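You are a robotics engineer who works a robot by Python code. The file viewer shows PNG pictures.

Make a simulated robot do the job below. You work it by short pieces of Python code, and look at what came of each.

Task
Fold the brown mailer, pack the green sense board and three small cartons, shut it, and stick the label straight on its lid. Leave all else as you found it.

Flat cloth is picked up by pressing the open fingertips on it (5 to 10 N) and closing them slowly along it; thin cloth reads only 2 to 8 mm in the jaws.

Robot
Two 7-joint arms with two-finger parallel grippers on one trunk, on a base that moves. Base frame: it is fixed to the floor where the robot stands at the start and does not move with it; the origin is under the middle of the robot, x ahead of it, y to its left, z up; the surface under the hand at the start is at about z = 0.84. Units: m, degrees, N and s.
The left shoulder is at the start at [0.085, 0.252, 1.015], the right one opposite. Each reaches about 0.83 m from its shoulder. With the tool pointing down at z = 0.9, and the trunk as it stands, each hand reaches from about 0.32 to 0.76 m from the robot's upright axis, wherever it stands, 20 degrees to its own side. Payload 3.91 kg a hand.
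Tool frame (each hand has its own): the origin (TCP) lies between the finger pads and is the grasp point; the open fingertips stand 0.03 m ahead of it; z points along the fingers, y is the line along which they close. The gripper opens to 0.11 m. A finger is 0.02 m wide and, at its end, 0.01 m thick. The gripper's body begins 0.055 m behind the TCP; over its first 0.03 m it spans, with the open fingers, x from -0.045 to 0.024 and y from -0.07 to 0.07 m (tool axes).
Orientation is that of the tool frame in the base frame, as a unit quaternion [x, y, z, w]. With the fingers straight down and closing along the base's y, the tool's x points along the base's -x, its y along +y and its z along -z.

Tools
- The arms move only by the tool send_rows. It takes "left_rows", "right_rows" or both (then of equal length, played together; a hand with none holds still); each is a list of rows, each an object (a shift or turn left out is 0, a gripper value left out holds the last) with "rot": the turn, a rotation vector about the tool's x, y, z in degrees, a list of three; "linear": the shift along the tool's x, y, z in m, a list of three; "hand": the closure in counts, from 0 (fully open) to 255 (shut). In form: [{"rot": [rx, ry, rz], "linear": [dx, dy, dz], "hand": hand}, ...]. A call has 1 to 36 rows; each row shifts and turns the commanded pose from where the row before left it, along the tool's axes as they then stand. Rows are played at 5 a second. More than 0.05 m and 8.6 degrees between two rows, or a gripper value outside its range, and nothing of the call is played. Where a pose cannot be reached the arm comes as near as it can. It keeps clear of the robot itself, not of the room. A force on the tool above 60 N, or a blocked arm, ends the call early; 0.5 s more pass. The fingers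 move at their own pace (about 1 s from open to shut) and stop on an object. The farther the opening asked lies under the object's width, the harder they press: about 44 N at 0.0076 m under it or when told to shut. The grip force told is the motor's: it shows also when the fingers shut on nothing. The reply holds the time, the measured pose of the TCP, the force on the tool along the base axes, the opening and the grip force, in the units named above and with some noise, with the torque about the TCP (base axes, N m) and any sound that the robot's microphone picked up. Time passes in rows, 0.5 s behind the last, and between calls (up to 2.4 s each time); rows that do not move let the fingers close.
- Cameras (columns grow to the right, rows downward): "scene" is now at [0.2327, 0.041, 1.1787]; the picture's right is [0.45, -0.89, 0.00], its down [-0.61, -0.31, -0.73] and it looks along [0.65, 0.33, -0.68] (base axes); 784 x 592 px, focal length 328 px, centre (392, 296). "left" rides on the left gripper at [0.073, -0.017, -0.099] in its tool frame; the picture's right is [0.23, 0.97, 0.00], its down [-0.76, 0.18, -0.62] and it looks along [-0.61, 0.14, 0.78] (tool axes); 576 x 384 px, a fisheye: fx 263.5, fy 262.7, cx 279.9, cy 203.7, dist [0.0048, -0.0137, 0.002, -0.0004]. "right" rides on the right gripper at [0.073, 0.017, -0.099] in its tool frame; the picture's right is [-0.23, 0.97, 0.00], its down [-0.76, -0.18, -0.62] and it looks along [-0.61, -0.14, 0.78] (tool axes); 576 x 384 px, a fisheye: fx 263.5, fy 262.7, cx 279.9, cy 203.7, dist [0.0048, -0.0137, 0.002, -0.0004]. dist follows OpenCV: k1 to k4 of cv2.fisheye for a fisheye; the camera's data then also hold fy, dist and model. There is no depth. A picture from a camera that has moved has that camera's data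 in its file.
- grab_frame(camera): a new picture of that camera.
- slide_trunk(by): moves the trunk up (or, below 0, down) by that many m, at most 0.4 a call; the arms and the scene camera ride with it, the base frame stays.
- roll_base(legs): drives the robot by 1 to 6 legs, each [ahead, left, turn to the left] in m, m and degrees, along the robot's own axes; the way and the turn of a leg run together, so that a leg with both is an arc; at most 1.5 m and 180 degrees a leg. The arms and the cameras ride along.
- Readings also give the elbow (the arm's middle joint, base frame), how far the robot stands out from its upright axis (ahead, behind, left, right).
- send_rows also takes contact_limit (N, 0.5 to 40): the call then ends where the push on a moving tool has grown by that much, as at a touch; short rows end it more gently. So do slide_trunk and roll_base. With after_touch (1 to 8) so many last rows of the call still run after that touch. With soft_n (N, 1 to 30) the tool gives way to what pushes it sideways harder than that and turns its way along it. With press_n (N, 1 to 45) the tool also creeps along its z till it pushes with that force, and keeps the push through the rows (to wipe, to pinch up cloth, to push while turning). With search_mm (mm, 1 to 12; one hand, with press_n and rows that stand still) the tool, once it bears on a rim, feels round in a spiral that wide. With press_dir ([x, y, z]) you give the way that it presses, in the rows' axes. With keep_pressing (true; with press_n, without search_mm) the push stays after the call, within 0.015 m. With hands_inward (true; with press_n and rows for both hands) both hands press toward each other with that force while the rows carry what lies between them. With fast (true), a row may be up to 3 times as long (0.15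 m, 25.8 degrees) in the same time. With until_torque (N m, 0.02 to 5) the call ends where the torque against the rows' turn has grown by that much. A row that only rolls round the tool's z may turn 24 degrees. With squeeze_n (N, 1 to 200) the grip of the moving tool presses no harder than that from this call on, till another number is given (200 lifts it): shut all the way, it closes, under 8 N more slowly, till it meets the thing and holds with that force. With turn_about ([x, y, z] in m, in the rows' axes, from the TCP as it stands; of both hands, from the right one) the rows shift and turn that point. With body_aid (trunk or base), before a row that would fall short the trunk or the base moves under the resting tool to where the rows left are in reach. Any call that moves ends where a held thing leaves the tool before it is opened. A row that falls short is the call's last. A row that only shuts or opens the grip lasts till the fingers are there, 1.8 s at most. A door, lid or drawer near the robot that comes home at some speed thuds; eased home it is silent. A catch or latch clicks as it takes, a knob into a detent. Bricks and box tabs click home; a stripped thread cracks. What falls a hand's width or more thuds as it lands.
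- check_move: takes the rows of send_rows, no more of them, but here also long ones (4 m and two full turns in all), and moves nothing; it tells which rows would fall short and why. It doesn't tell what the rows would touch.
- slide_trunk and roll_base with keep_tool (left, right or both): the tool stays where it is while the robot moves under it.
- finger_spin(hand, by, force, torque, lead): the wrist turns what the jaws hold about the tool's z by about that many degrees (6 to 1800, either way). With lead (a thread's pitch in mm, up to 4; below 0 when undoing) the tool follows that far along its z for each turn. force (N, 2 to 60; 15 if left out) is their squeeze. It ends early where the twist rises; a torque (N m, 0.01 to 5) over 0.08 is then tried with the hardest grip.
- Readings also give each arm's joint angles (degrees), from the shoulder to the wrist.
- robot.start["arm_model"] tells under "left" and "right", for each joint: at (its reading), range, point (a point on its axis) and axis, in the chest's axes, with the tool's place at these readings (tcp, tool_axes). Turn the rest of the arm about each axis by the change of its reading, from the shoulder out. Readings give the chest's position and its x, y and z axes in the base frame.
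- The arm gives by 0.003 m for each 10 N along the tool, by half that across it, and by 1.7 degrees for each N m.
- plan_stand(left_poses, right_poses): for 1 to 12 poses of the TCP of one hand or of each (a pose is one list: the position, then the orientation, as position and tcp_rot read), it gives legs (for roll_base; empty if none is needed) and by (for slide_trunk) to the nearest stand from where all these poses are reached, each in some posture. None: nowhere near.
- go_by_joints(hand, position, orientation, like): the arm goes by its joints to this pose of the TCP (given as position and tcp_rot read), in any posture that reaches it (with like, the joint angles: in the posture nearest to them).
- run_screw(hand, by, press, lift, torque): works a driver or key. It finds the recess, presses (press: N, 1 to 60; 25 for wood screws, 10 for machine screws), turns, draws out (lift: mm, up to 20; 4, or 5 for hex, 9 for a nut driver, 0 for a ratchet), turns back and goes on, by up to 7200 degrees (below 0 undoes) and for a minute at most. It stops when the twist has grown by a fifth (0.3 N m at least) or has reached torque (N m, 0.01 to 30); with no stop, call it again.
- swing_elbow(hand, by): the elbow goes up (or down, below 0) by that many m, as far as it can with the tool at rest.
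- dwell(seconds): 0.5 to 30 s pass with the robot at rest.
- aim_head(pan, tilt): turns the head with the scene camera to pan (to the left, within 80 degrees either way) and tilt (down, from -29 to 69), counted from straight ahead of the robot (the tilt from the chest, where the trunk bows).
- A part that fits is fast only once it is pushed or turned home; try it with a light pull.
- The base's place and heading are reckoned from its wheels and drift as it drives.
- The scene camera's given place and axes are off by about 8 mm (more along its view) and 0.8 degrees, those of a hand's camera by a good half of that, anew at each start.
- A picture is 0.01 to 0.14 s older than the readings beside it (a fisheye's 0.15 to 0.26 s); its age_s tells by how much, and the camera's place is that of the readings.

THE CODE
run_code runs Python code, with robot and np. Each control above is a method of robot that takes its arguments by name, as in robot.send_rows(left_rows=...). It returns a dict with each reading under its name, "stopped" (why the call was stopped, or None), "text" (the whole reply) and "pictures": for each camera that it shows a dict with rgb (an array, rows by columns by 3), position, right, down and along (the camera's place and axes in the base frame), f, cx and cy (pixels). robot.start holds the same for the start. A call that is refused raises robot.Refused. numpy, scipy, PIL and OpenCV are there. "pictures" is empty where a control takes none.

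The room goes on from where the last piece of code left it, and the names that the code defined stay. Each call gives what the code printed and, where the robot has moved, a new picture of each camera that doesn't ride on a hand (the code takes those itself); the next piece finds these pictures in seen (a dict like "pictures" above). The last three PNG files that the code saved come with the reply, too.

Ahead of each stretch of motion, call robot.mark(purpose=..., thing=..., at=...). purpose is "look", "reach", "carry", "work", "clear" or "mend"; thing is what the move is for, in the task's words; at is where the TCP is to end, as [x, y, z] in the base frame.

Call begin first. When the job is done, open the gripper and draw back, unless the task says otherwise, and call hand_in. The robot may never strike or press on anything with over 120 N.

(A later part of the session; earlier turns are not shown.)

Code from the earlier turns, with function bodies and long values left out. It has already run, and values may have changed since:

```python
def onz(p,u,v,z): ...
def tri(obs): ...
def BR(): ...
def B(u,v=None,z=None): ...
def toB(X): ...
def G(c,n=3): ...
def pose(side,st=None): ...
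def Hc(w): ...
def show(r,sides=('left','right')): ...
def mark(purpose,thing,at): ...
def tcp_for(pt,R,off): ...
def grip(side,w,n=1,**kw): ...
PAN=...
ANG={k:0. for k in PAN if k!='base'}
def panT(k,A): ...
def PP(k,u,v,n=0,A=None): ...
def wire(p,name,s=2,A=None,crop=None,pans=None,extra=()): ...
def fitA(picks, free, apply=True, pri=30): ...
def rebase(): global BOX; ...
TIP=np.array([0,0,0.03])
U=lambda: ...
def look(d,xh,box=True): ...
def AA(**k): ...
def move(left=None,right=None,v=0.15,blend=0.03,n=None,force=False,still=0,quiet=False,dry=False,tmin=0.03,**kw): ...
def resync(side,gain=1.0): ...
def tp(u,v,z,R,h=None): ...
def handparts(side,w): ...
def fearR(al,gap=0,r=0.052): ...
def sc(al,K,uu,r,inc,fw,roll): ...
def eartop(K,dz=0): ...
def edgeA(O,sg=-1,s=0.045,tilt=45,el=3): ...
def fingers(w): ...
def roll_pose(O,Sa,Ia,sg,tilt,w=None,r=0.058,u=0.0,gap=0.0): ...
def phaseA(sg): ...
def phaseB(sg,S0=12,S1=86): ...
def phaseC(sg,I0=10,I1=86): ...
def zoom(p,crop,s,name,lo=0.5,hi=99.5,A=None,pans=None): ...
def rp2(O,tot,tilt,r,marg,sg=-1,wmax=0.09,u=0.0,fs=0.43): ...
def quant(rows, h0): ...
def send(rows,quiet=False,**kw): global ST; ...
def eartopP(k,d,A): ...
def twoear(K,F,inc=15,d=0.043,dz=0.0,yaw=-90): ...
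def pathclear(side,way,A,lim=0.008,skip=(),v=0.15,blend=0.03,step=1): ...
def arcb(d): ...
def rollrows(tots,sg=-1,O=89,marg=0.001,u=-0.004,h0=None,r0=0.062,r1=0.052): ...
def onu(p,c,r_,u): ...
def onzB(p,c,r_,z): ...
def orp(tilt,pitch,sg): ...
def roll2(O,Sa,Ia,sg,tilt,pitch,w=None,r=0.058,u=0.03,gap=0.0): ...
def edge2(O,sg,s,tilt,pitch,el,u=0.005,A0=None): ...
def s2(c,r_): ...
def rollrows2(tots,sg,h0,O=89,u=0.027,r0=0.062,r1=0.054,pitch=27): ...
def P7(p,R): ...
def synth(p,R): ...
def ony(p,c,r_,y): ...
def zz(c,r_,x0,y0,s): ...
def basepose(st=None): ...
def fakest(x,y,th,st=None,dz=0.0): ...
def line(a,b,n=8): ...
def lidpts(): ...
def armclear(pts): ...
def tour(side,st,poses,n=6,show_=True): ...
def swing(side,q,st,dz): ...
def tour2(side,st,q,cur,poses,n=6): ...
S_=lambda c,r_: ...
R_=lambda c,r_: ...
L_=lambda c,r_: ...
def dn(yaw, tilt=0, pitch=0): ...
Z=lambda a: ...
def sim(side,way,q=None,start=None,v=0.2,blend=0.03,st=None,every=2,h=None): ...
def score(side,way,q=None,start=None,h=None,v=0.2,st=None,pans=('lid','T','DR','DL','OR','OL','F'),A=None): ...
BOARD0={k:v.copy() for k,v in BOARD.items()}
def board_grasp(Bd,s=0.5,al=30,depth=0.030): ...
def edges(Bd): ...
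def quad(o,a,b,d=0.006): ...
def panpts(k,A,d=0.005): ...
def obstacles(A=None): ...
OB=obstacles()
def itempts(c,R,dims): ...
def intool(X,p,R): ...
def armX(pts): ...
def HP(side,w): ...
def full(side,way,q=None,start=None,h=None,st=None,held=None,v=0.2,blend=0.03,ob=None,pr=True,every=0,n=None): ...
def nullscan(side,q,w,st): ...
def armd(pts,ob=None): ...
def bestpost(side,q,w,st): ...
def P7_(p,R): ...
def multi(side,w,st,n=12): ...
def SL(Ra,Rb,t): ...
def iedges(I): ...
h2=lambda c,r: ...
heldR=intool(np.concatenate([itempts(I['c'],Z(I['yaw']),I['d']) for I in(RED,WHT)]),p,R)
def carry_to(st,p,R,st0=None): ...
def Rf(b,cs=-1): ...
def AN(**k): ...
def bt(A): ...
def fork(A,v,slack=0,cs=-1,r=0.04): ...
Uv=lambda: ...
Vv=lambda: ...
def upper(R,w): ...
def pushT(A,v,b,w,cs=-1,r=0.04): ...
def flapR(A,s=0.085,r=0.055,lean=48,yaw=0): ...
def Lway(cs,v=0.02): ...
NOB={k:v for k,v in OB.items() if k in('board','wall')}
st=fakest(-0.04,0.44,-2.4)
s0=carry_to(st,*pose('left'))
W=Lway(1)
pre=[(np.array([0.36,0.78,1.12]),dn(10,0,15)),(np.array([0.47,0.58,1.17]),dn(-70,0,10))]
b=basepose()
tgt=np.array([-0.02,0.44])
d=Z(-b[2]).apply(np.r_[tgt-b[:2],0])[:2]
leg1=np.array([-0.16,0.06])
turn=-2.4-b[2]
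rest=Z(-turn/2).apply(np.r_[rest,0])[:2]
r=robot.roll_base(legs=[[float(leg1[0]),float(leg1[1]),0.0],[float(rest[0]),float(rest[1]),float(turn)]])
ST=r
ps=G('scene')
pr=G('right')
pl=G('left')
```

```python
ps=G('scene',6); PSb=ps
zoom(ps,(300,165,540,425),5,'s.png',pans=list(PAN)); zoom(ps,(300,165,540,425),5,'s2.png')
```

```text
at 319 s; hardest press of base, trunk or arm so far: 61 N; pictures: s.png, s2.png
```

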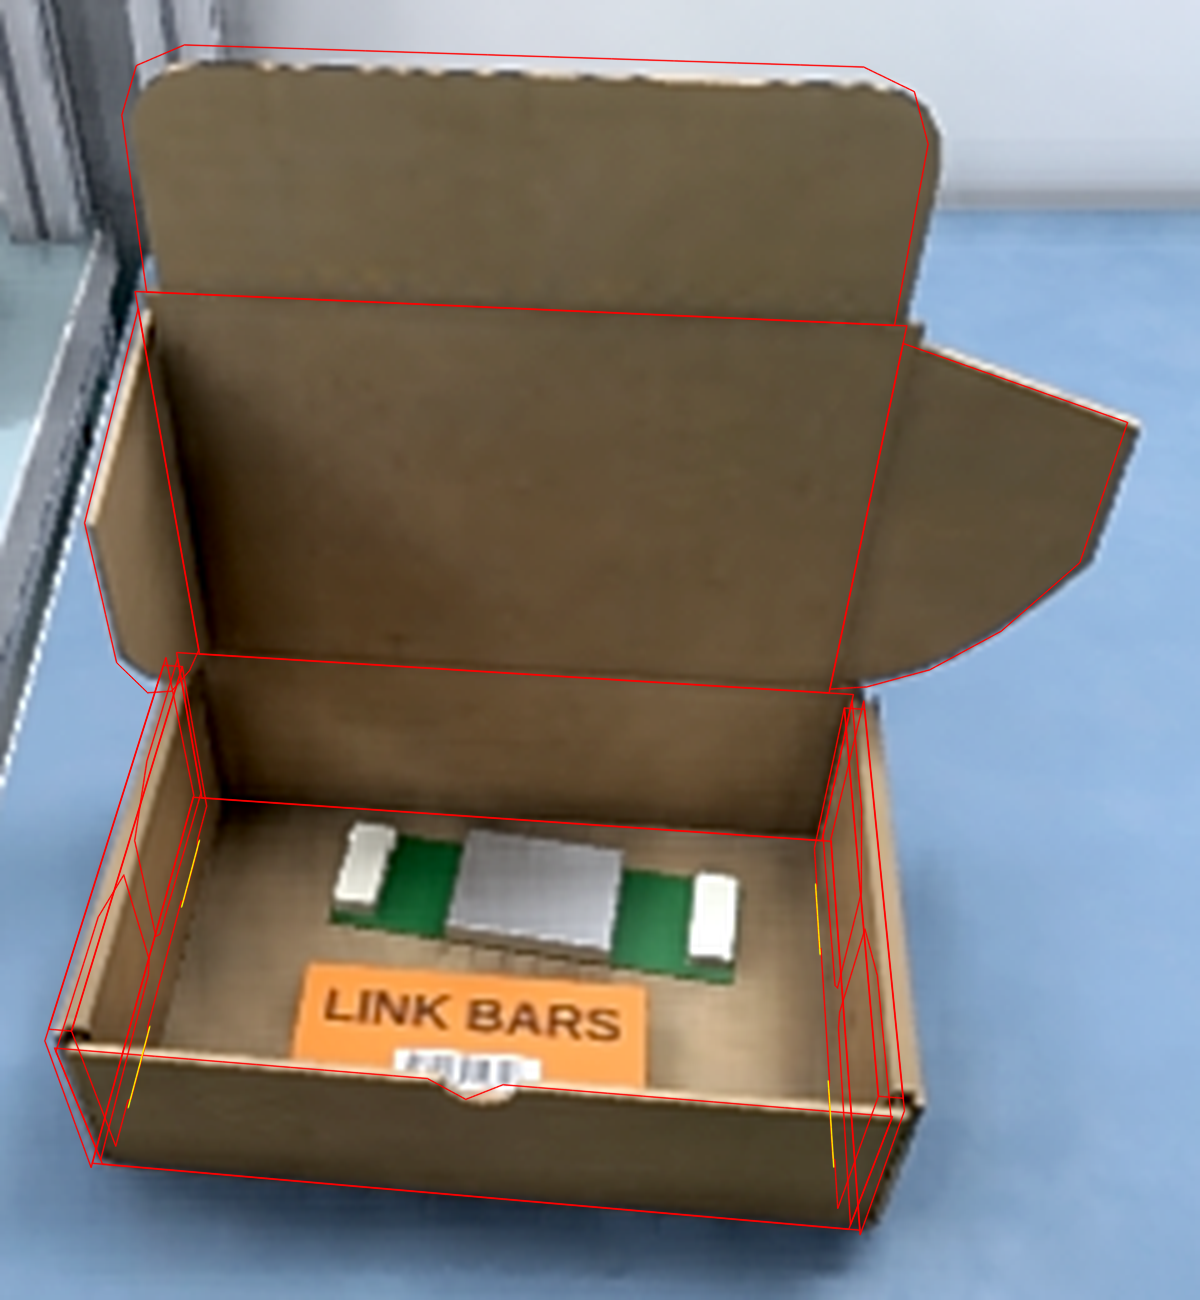

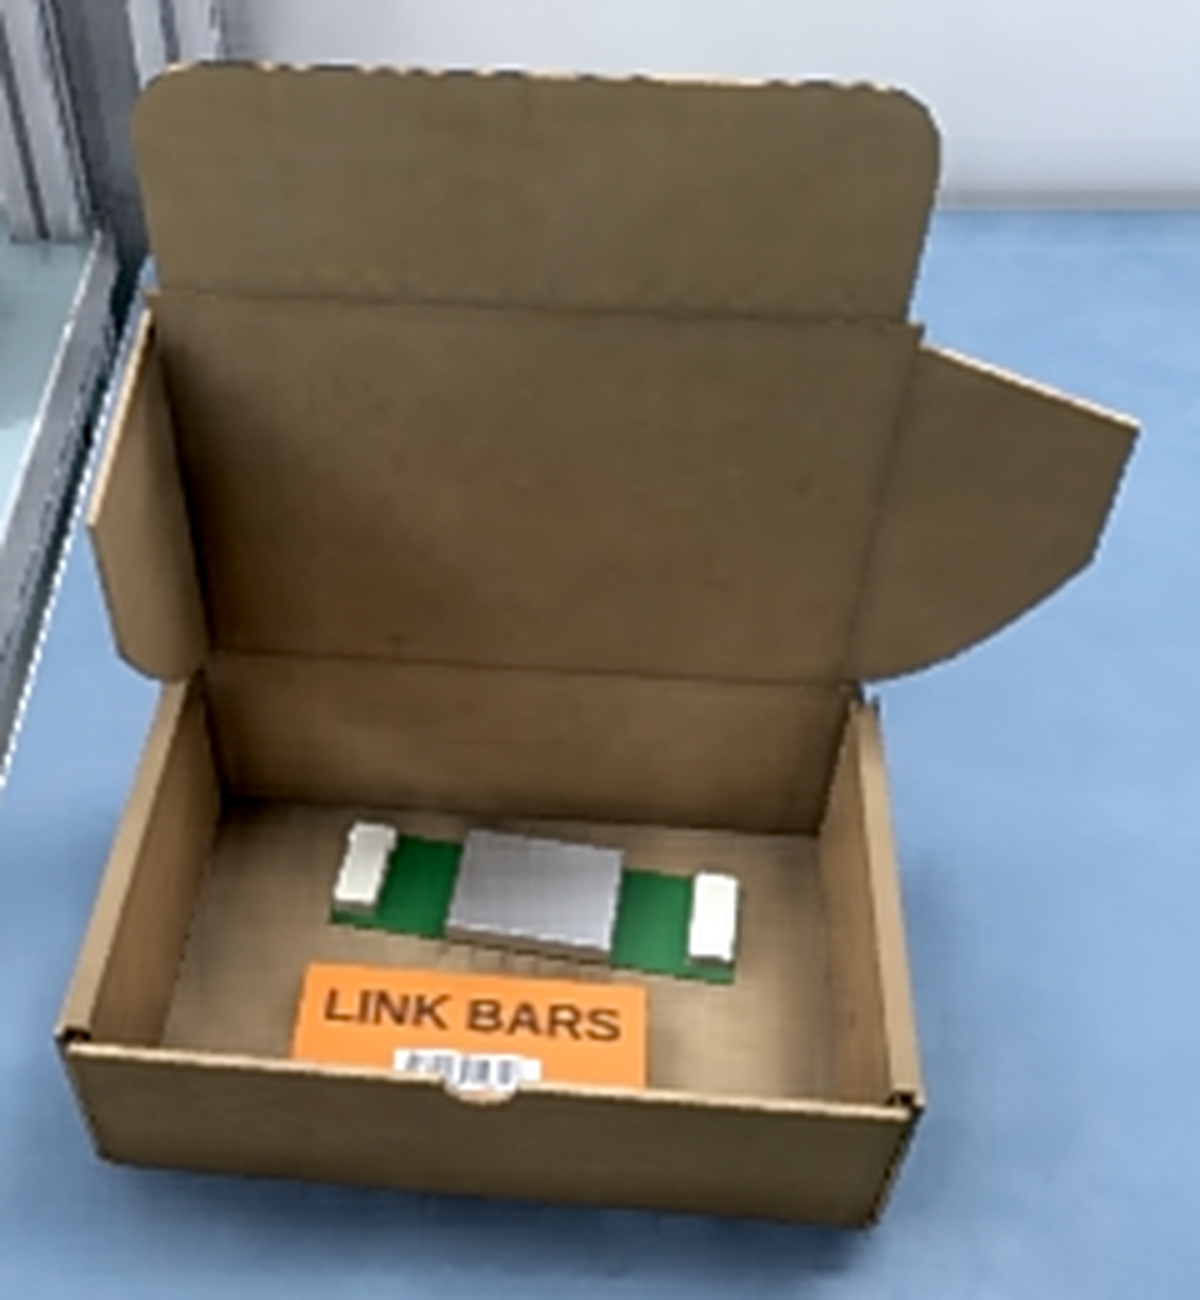

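```python
def Z5(c,r,x0=300,y0=165,s=5): return ((c+0.5)/s+x0)*2-0.5,((r+0.5)/s+y0)*2-0.5
PAN['T']=(PAN['T'][0],PAN['T'][1],PAN['T'][2],[(0.311,-0.11),(0.361,-0.11),(0.375,-0.104),(0.381,-0.09),(0.381,0.09),(0.375,0.104),(0.361,0.11),(0.311,0.11)])
picks=[(ps,'F',-0.157,0.122)+Z5(68,1046),(ps,'F',-0.157,-0.122)+Z5(908,1112),(ps,'lid',0.311,0.1135)+Z5(147,292),(ps,'lid',0.311,-0.1135)+Z5(922,326),(ps,'DR',0.28,-0.184)+Z5(1139,426),(ps,'DR',0.224,-0.184)+Z5(1092,562),(ps,'DL',0.28,0.184)+Z5(91,522),
 (ps,'base',-0.080,0.1255)+Z5(102,1159),(ps,'base',-0.080,-0.1255)+Z5(873,1227),(ps,'OR',0.08,-0.204)+Z5(876,699),(ps,'OL',-0.08,0.204)+Z5(60,1028),(ps,'OR',-0.08,-0.204)+Z5(920,1094),(ps,'T',0.381,0.09)+Z5(190,62),(ps,'T',0.381,-0.09)+Z5(878,85)]
fitA(picks,['du','dv','rz','F','lid','T','DR','DL']); rebase()
OB=obstacles(); zoom(ps,(300,165,540,425),5,'s.png',pans=list(PAN))
C=[toB(onz(ps,*h2(*Z5(*a)),0.841+0.016)) for a in[(308,964),(647,986)]]; print('orange back edge',np.round(C,4))
C=[toB(onz(ps,*h2(*Z5(*a)),0.841+0.012)) for a in[(448,928),(612,950)]]; print('can front edge',np.round(C,4))
Rb=BR()*dn(-90); way=[(B(-0.05,-0.17,0.225),Rb),(B(-0.038,-0.02,0.165),Rb),(B(-0.029,0.002,0.12),Rb)]
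full('right',way+[(B(-0.029,0.002,0.048),Rb)],held=heldR,blend=0.05)
```

```text
{'du': 3.5, 'dv': -4.0, 'rz': 0.1, 'F': 85.8, 'lid': 3.1, 'T': -3.6, 'DR': 0.9, 'DL': 86.1} res px [0.2 0.4 0.3 0.5 0.5 0.2 0.4 0.6 0.6 1.2 0.7 1.3 1.5 0.3]
BOX [0.4967 0.4537 0.841 ] -2.3019352795821764
orange back edge [[-0.0082  0.0679  0.016 ]
 [-0.0067 -0.0514  0.016 ]]
can front edge [[ 0.0142  0.0206  0.012 ]
 [ 0.01   -0.0389  0.012 ]]
right 17 rows {'arm-lid': (49, 16), 'hand-lid': (14, 15), 'item-lid': (59, 12), 'hand-tray': (23, 16), 'item-tray': (23, 16)} jm 10 err 0.000 q [ 115.    2. -111.   80.  -84.   70.  -14.] elb [0.36 0.19 1.18]
at 319 s; hardest press of base, trunk or arm so far: 61 N; pictures: s.png
```

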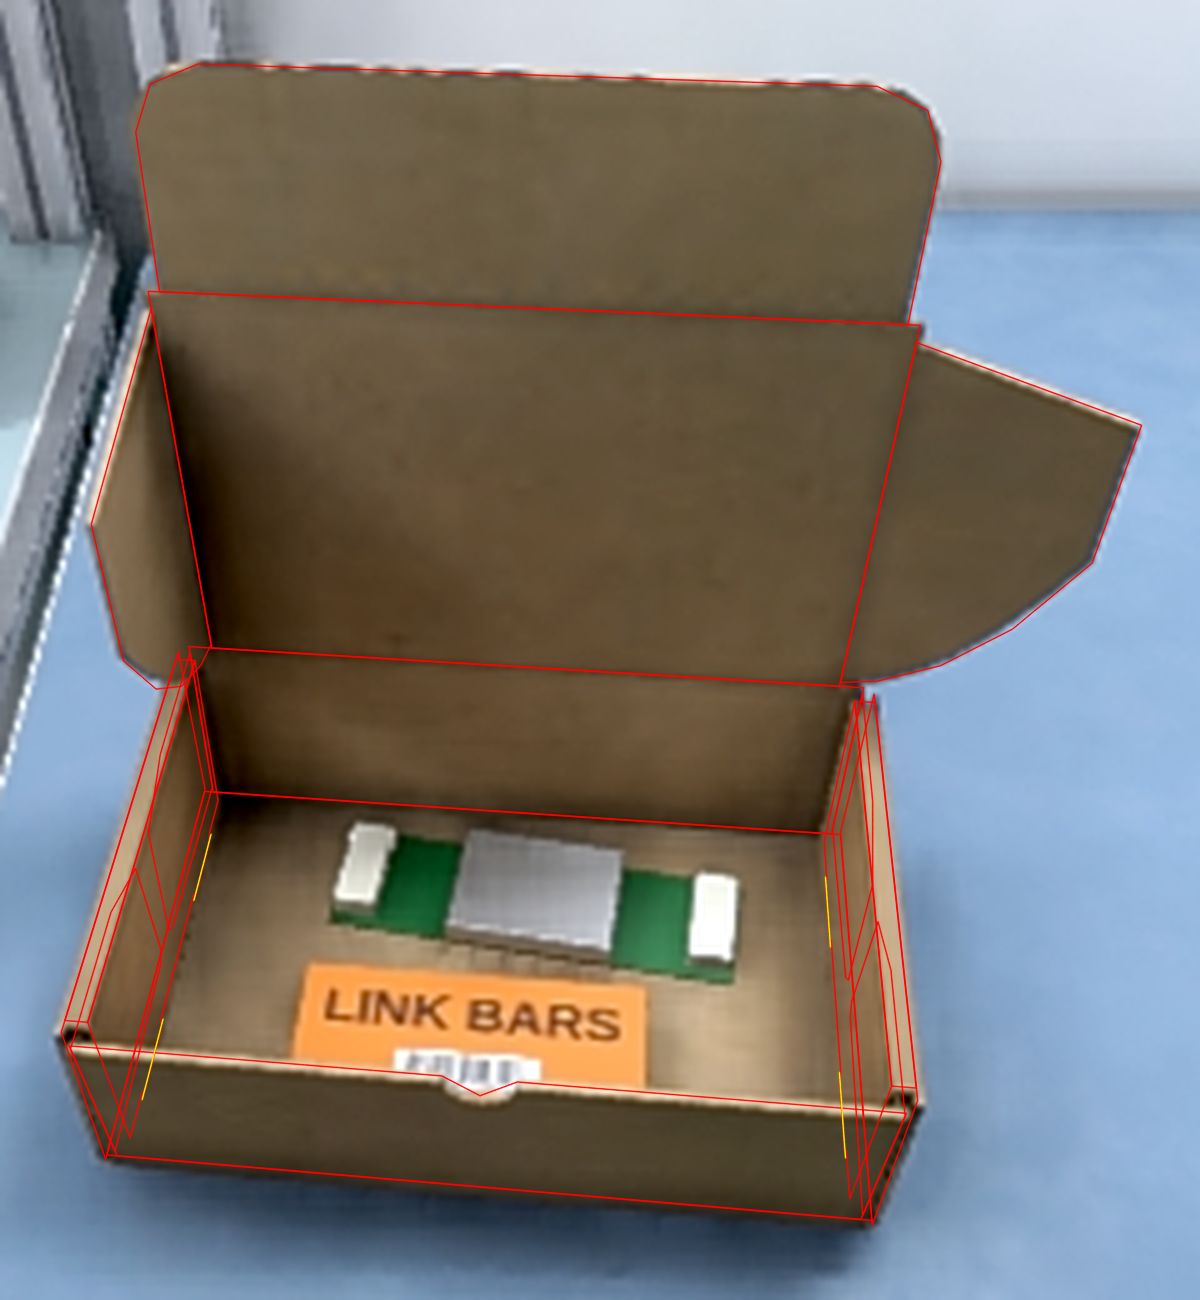

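```python
way=[(B(-0.055,-0.17,0.225),Rb),(B(-0.042,-0.025,0.165),Rb),(B(-0.032,-0.002,0.12),Rb)]
full('right',way,held=heldR,blend=0.05)
mark('carry','white and red cartons',B(-0.031,-0.002,0.048))
r=move(right=way,v=0.17,blend=0.05)
pr=G('right'); wire(pr,'r.png',2); ps=G('scene'); zoom(ps,(300,130,600,425),4,'s.png',pans=list(PAN))
```

```text
right 15 rows {'arm-lid': (56, 14), 'hand-lid': (33, 14), 'hand-tray': (43, 14), 'item-tray': (26, 14), 'item-lid': (58, 14)} jm 10 err 0.000 q [ 122.    5. -107.   84.  -79.   75.  -13.] elb [0.36 0.17 1.22]
right p [0.4612, 0.4537, 0.9602] B [-0.0355 -0.0015  0.1192] F [-0.2, 0.3, -1.0] T [-0.03, 0.01, -0.05] w 0.0544 g 16.6 q [119.9, 5.0, -106.0, 84.1, -80.2, 76.0, -12.9]
   >> right joints allow a turn about the tool's z of: [190.0, -160.0] | hardest press of base, trunk or arm so far: 61 N | stops so far: 2, the hardest at 63 N
   err right [-3.5  0.5 -0.8] mm [-0.1  0.1  0. ] elbow [0.3543, 0.1737, 1.2206]
at 323 s; hardest press of base, trunk or arm so far: 61 N; pictures: scene, r.png, s.png
```

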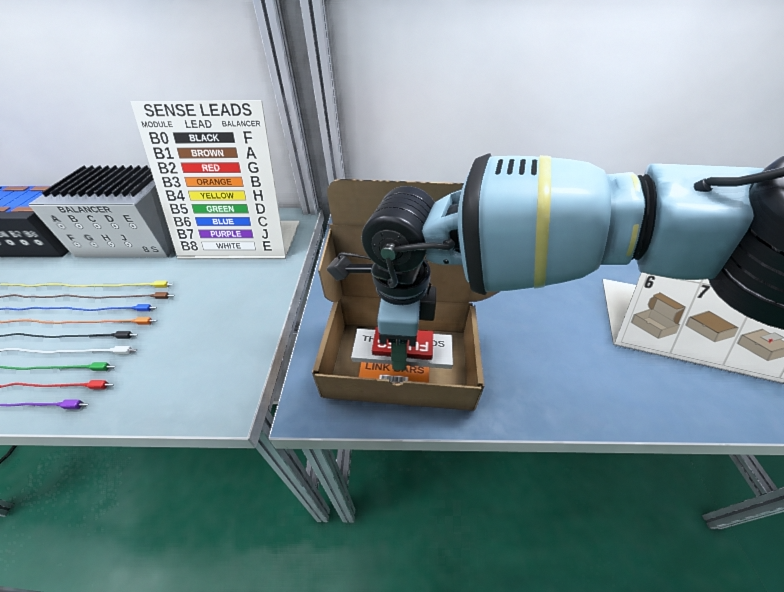

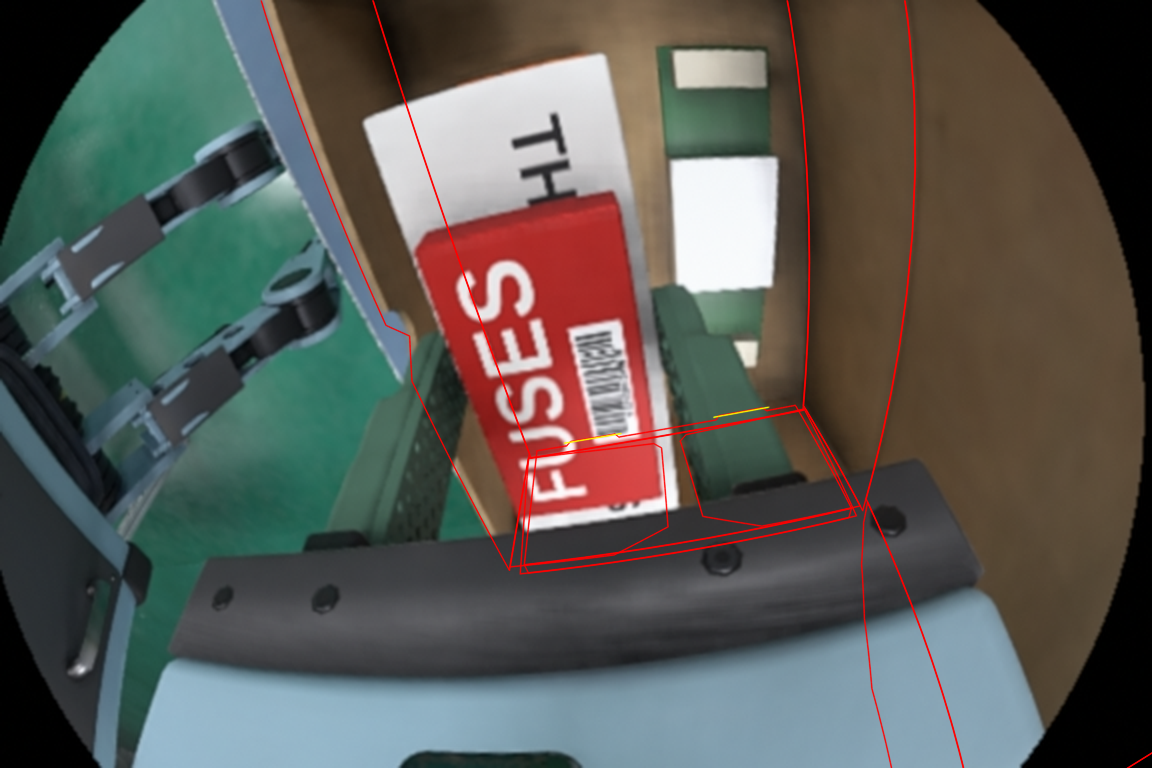

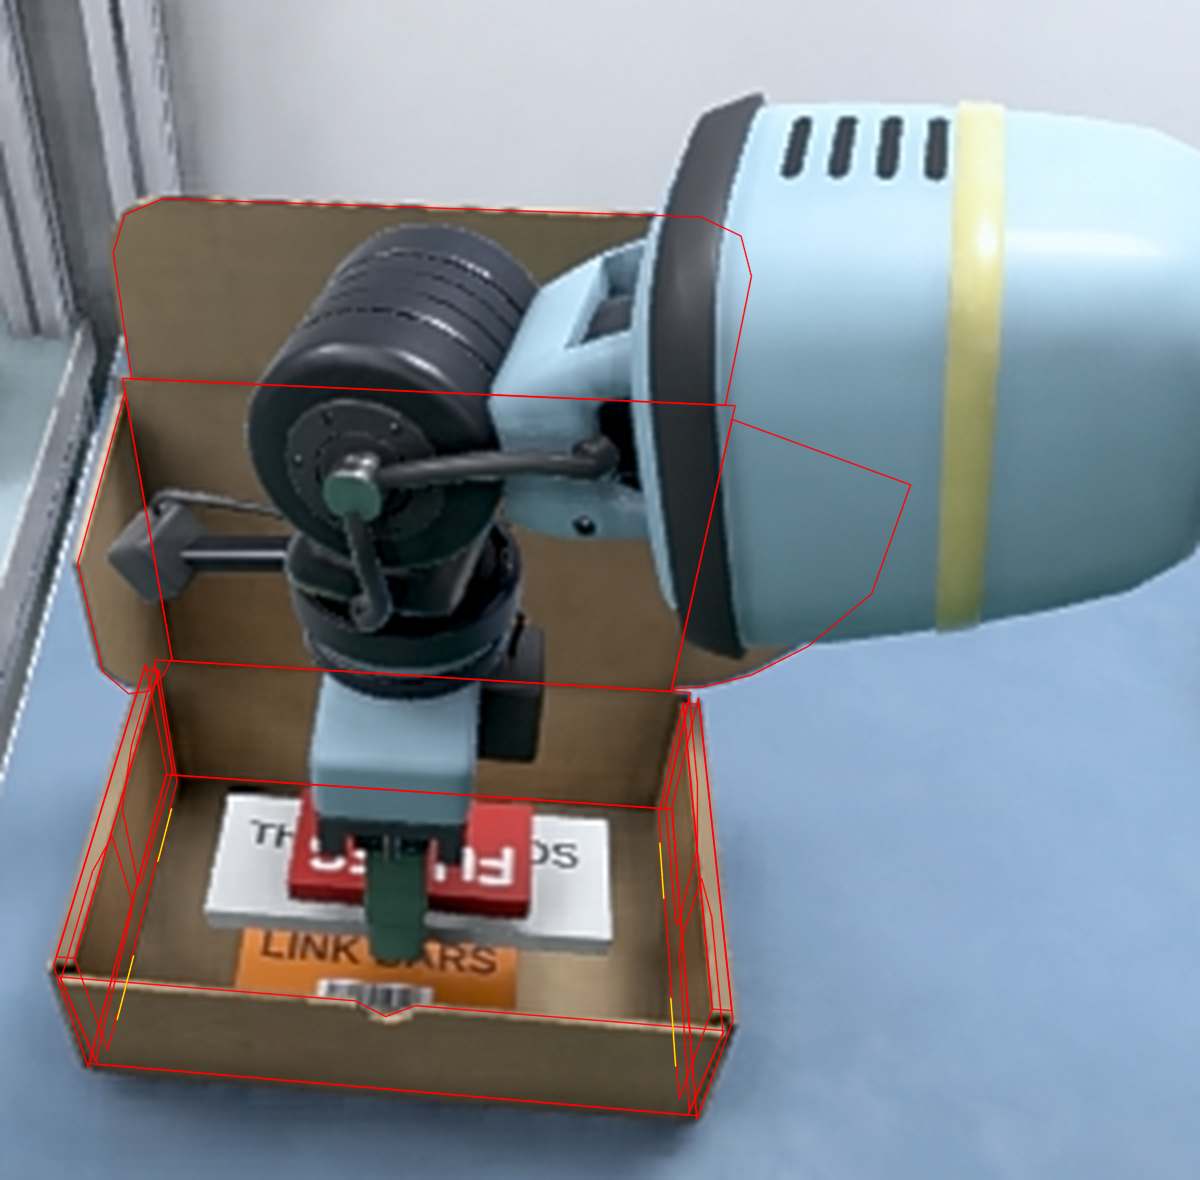

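```python
ANG['F']=87
r=move(right=[(B(-0.029,-0.001,0.095),Rb),(B(-0.028,0.0,0.058),Rb)],v=0.11,quiet=True,blend=0.02)
r=move(right=[(B(-0.028,0.0,0.041),Rb)],v=0.03,contact_limit=4)
pr=G('right'); wire(pr,'r.png',2)
```

```text
STOPPED: stopped in row 4 (right hand): the force on the tool changed by as much as was asked; the commanded pose now lies on the row's line, as far along as the tool got
right p [0.4693, 0.4545, 0.8881] B [-0.0274 -0.0003  0.0471] F [0.1, 0.6, 1.0] T [0.04, -0.04, -0.06] w 0.0544 g 17.3 q [112.8, 3.0, -109.8, 79.3, -85.3, 70.9, -14.3]
   >> right joints allow a turn about the tool's z of: [190.0, -150.0] | hardest press of base, trunk or arm so far: 61 N | stops so far: 2, the hardest at 63 N | stopped in row 4 (right hand): the force on the tool changed by as much as was asked; the commanded pose now lies on the row's line, as far along as the tool got
   err right [ 0.6 -0.3  6.1] mm [-0.1  0.1  0. ] elbow [0.3578, 0.1845, 1.1788]
at 326 s; hardest press of base, trunk or arm so far: 61 N; pictures: scene, r.png
```

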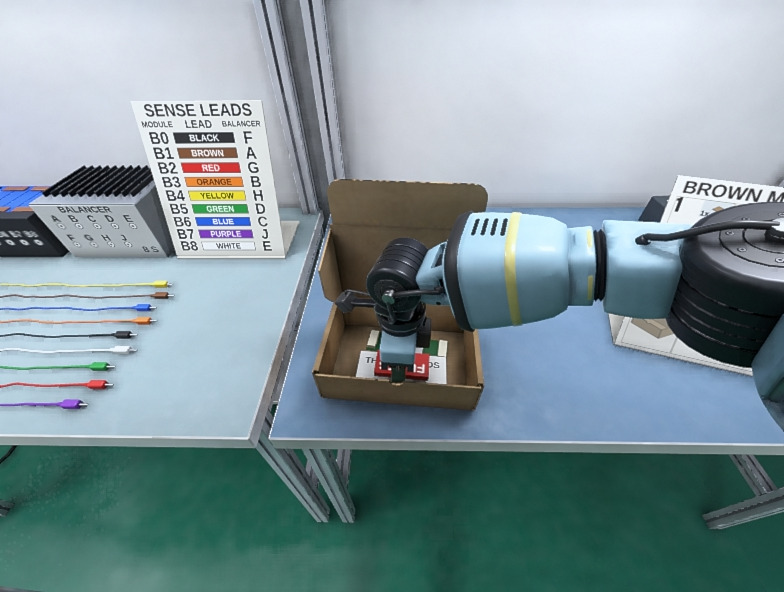

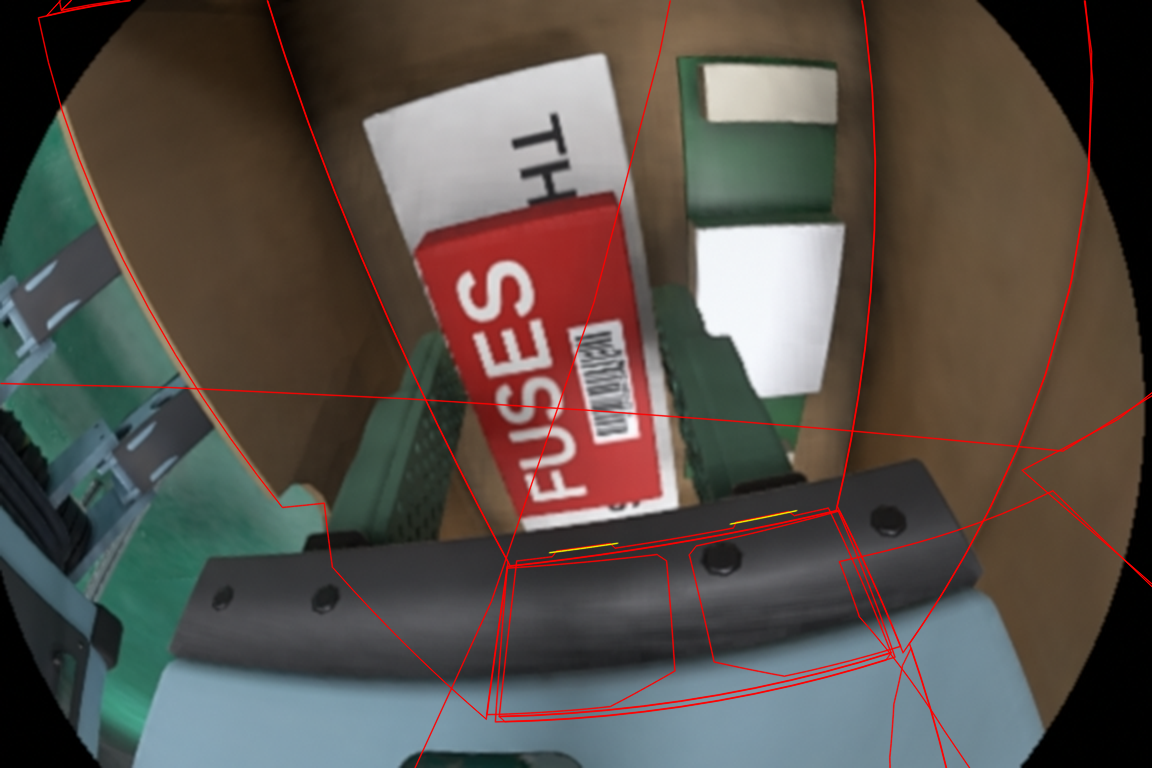

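```python
pf,Rfl=flapR(ANG); nb=-panT('DR',ANG)[0][:,2]; pf0=pf+nb*0.015
way=[(B(-0.029,-0.001,0.125),Rb,Hc(0.063)),(B(-0.04,-0.17,0.18),BR()*dn(-90,-22),Hc(0.03)),(B(0.0,-0.255,0.19),Rfl,255),(B(0.10,-0.255,0.187),Rfl,255),(pf0,Rfl,255)]
full('right',way,h=Hc(0.063),blend=0.04,every=2); print(toB(pf))
```

```text
0 [0.469 0.454 0.898] [ 114.    3. -109.   80.  -85.   72.  -14.] elb [0.36 0.18 1.18] {'hand-lid': 15, 'hand-tray': 8}
    2 [0.468 0.454 0.946] [ 118.    5. -106.   82.  -82.   75.  -14.] elb [0.36 0.18 1.21] {'hand-lid': 22, 'hand-tray': 14}
    4 [0.462 0.401 0.983] [ 121.   18. -103.   95.  -80.   72.  -15.] elb [0.34 0.1  1.23] {'hand-tray': 35}
    6 [0.454 0.328 1.007] [ 121.   36. -100.  105.  -78.   68.  -23.] elb [0.3  0.01 1.22] {}
    8 [0.46  0.262 1.024] [117.  50. -95. 106. -70.  64. -38.] elb [ 0.25 -0.06  1.2 ] {}
    10 [0.486 0.207 1.03 ] [108.  58. -89.  97. -53.  62. -61.] elb [ 0.22 -0.09  1.17] {}
    12 [0.555 0.196 1.029] [107.  48. -87.  76. -48.  69. -71.] elb [ 0.26 -0.05  1.16] {}
    14 [0.591 0.229 1.027] [107.  39. -87.  66. -48.  70. -72.] elb [ 0.29 -0.01  1.16] {'hand-lid': 17}
    16 [0.596 0.259 1.026] [108.  36. -87.  66. -49.  67. -70.] elb [0.3  0.   1.16] {'hand-lid': 11}
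right 17 rows {'arm-lid': (48, 0), 'hand-lid': (11, 16), 'hand-tray': (8, 0)} jm 26 err 0.000 q [108.  36. -87.  66. -49.  67. -70.] elb [0.3  0.   1.16]
[ 0.0917 -0.1908  0.185 ]
at 326 s; hardest press of base, trunk or arm so far: 61 N; pictures: none, as the robot has not moved
```

```python
mark('clear','white and red cartons',B(-0.029,-0.001,0.125))
grip('right',0.063,quiet=True); resync('right')
mark('reach','right dust flap of the mailer',pf)
r=move(right=way,v=0.18,blend=0.04)
pr=G('right'); wire(pr,'r.png',2); ps=G('scene',5); zoom(ps,(300,130,640,425),4,'s.png',pans=list(PAN))
```

```text
right p [0.5941, 0.2573, 1.0256] B [ 0.1052 -0.1924  0.1846] F [0.6, -0.3, -0.7] T [0.03, -0.02, 0.02] w 0.0 g 15.9 q [106.4, 36.3, -85.4, 65.6, -50.1, 67.9, -69.9]
   >> right joints allow a turn about the tool's z of: [270.0, -110.0] | hardest press of base, trunk or arm so far: 61 N | stops so far: 2, the hardest at 63 N
   err right [-1.5 -1.3 -0.6] mm [ 0.3 -0.1 -0.1] elbow [0.3042, 0.0011, 1.159]
at 330 s; hardest press of base, trunk or arm so far: 61 N; pictures: scene, r.png, s.png
```

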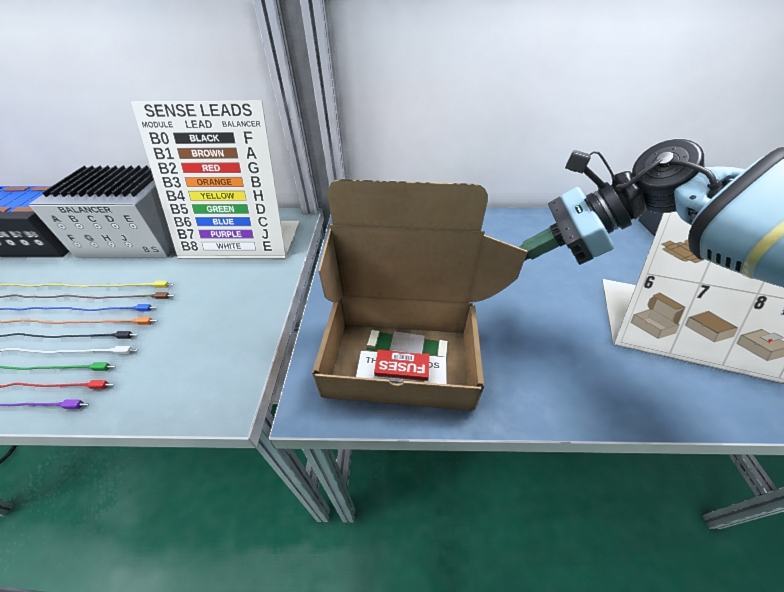

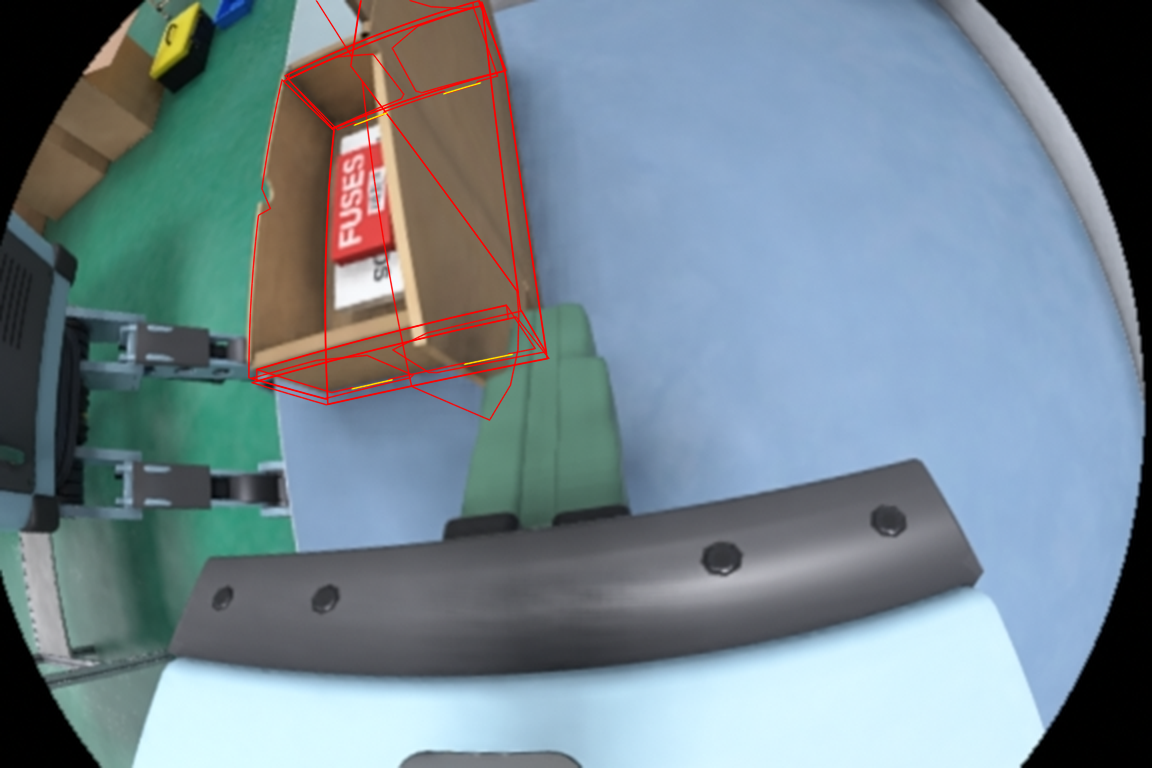

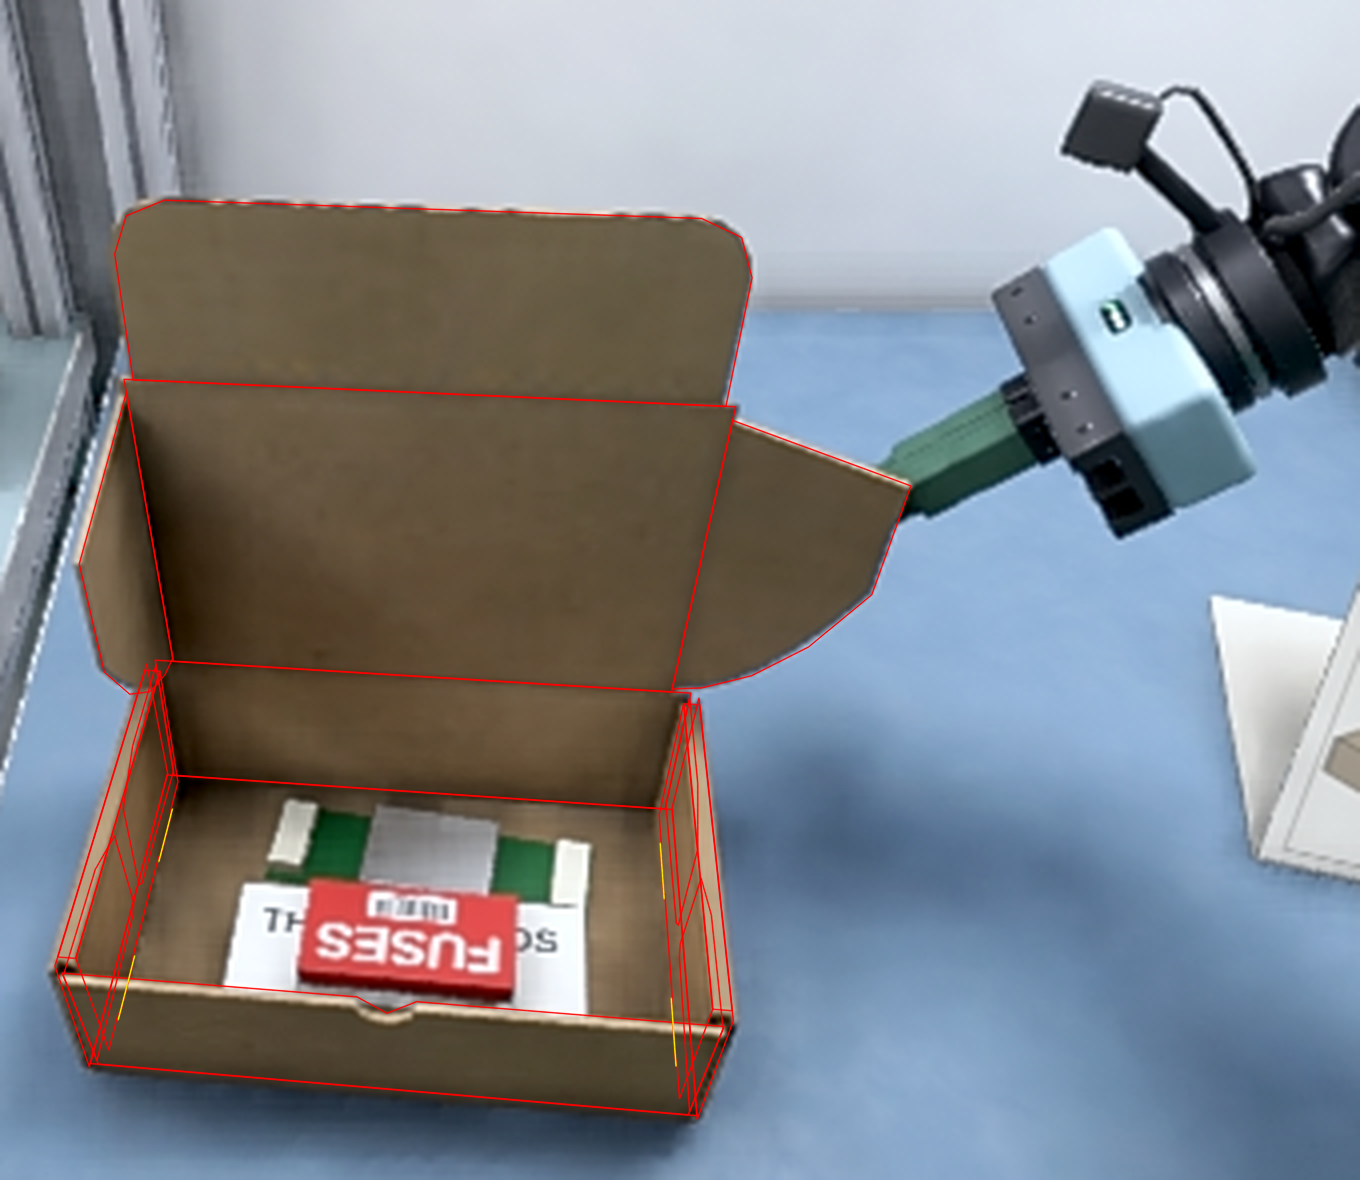

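```python
pr=G('right',5); zoom(pr,(110,0,300,215),6,'r.png',pans=[]); PRf=pr; PSf=ps
s4=lambda c,r:((c+0.5)/4+300-0.5,(r+0.5)/4+130-0.5)
for nm,a,b in[('flap top corner',(423,343),(912,486)),('flap root',(378,55),(737,420)),('F right top',(252,362),(722,1030)),('F left top',(286,74),(62,980))]:
    X,e=tri([(pr,)+h2(*a),(ps,)+s4(*b)]); print(nm,toB(X).round(4),np.round(e,4))
print(toB(PP('DR',0.28,-0.184)).round(4),toB(PP('DR',0.305,-0.1135)).round(4),toB(PP('F',-0.157,-0.122)).round(4))
```

```text
flap top corner [ 0.082  -0.1799  0.2027] [0.0052 0.0052]
flap root [ 0.0845 -0.1131  0.2283] [0.004 0.004]
F right top [-0.082  -0.1173  0.0788] [0.0045 0.0045]
F left top [-0.0814  0.1249  0.0771] [0.0036 0.0036]
[ 0.08   -0.184   0.2019] [ 0.0808 -0.1135  0.2269] [-0.0826 -0.122   0.0794]
at 330 s; hardest press of base, trunk or arm so far: 61 N; pictures: r.png
```

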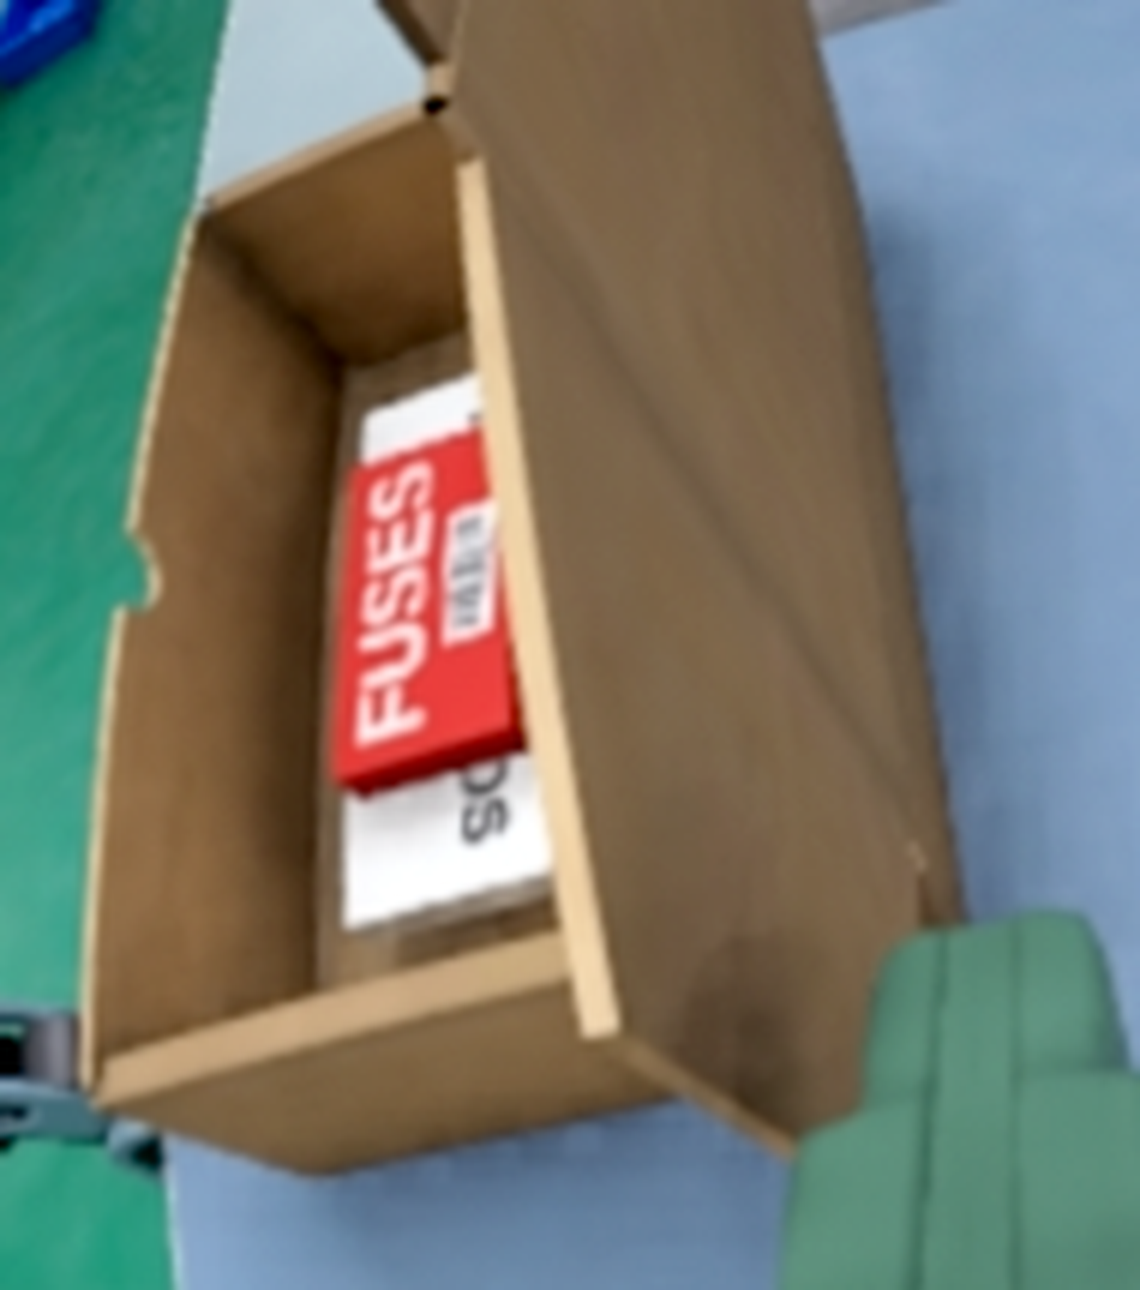

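```python
def hedges(side):
    p,R=pose(side); w=ST[side+'_width']/2; E=[]
    def box(x,y,z):
        c=[np.array([a,b,cc]) for a in x for b in y for cc in z]
        for i in range(8):
            for j in range(i):
                if bin(i^j).count('1')==1: E.append((p+R.apply(c[i]),p+R.apply(c[j])))
    for sg in(1,-1): box((-.01,.01),(sg*w,sg*(w+.01)),(0,.03))
    box((-.045,.024),(-.07,.07),(-.085,-.055)); return E
def zoom2(p,crop,s,name,pans=(),extra=(),A=None):
    q=dict(p); a=p['rgb'].astype(float); c=a[crop[1]:crop[3],crop[0]:crop[2]]; l,h=np.percentile(c,0.5),np.percentile(c,99.5)
    q['rgb']=(np.clip((a-l)/(h-l),0,1)**0.8*255).astype(np.uint8); wire(q,name,s,A=A,crop=crop,pans=list(pans),extra=extra)
p,R=pose('right'); cam=np.array(pr['position'])
zoom2(ps,(490,130,650,280),7,'s.png',extra=hedges('right')+[(cam-[0,0,.005],cam+[0,0,.005]),(cam-[0,.005,0],cam+[0,.005,0])])
zoom2(pr,(200,120,360,300),6,'r.png',extra=hedges('right')[:24])
```

```text
at 330 s; hardest press of base, trunk or arm so far: 61 N; pictures: s.png, r.png
```

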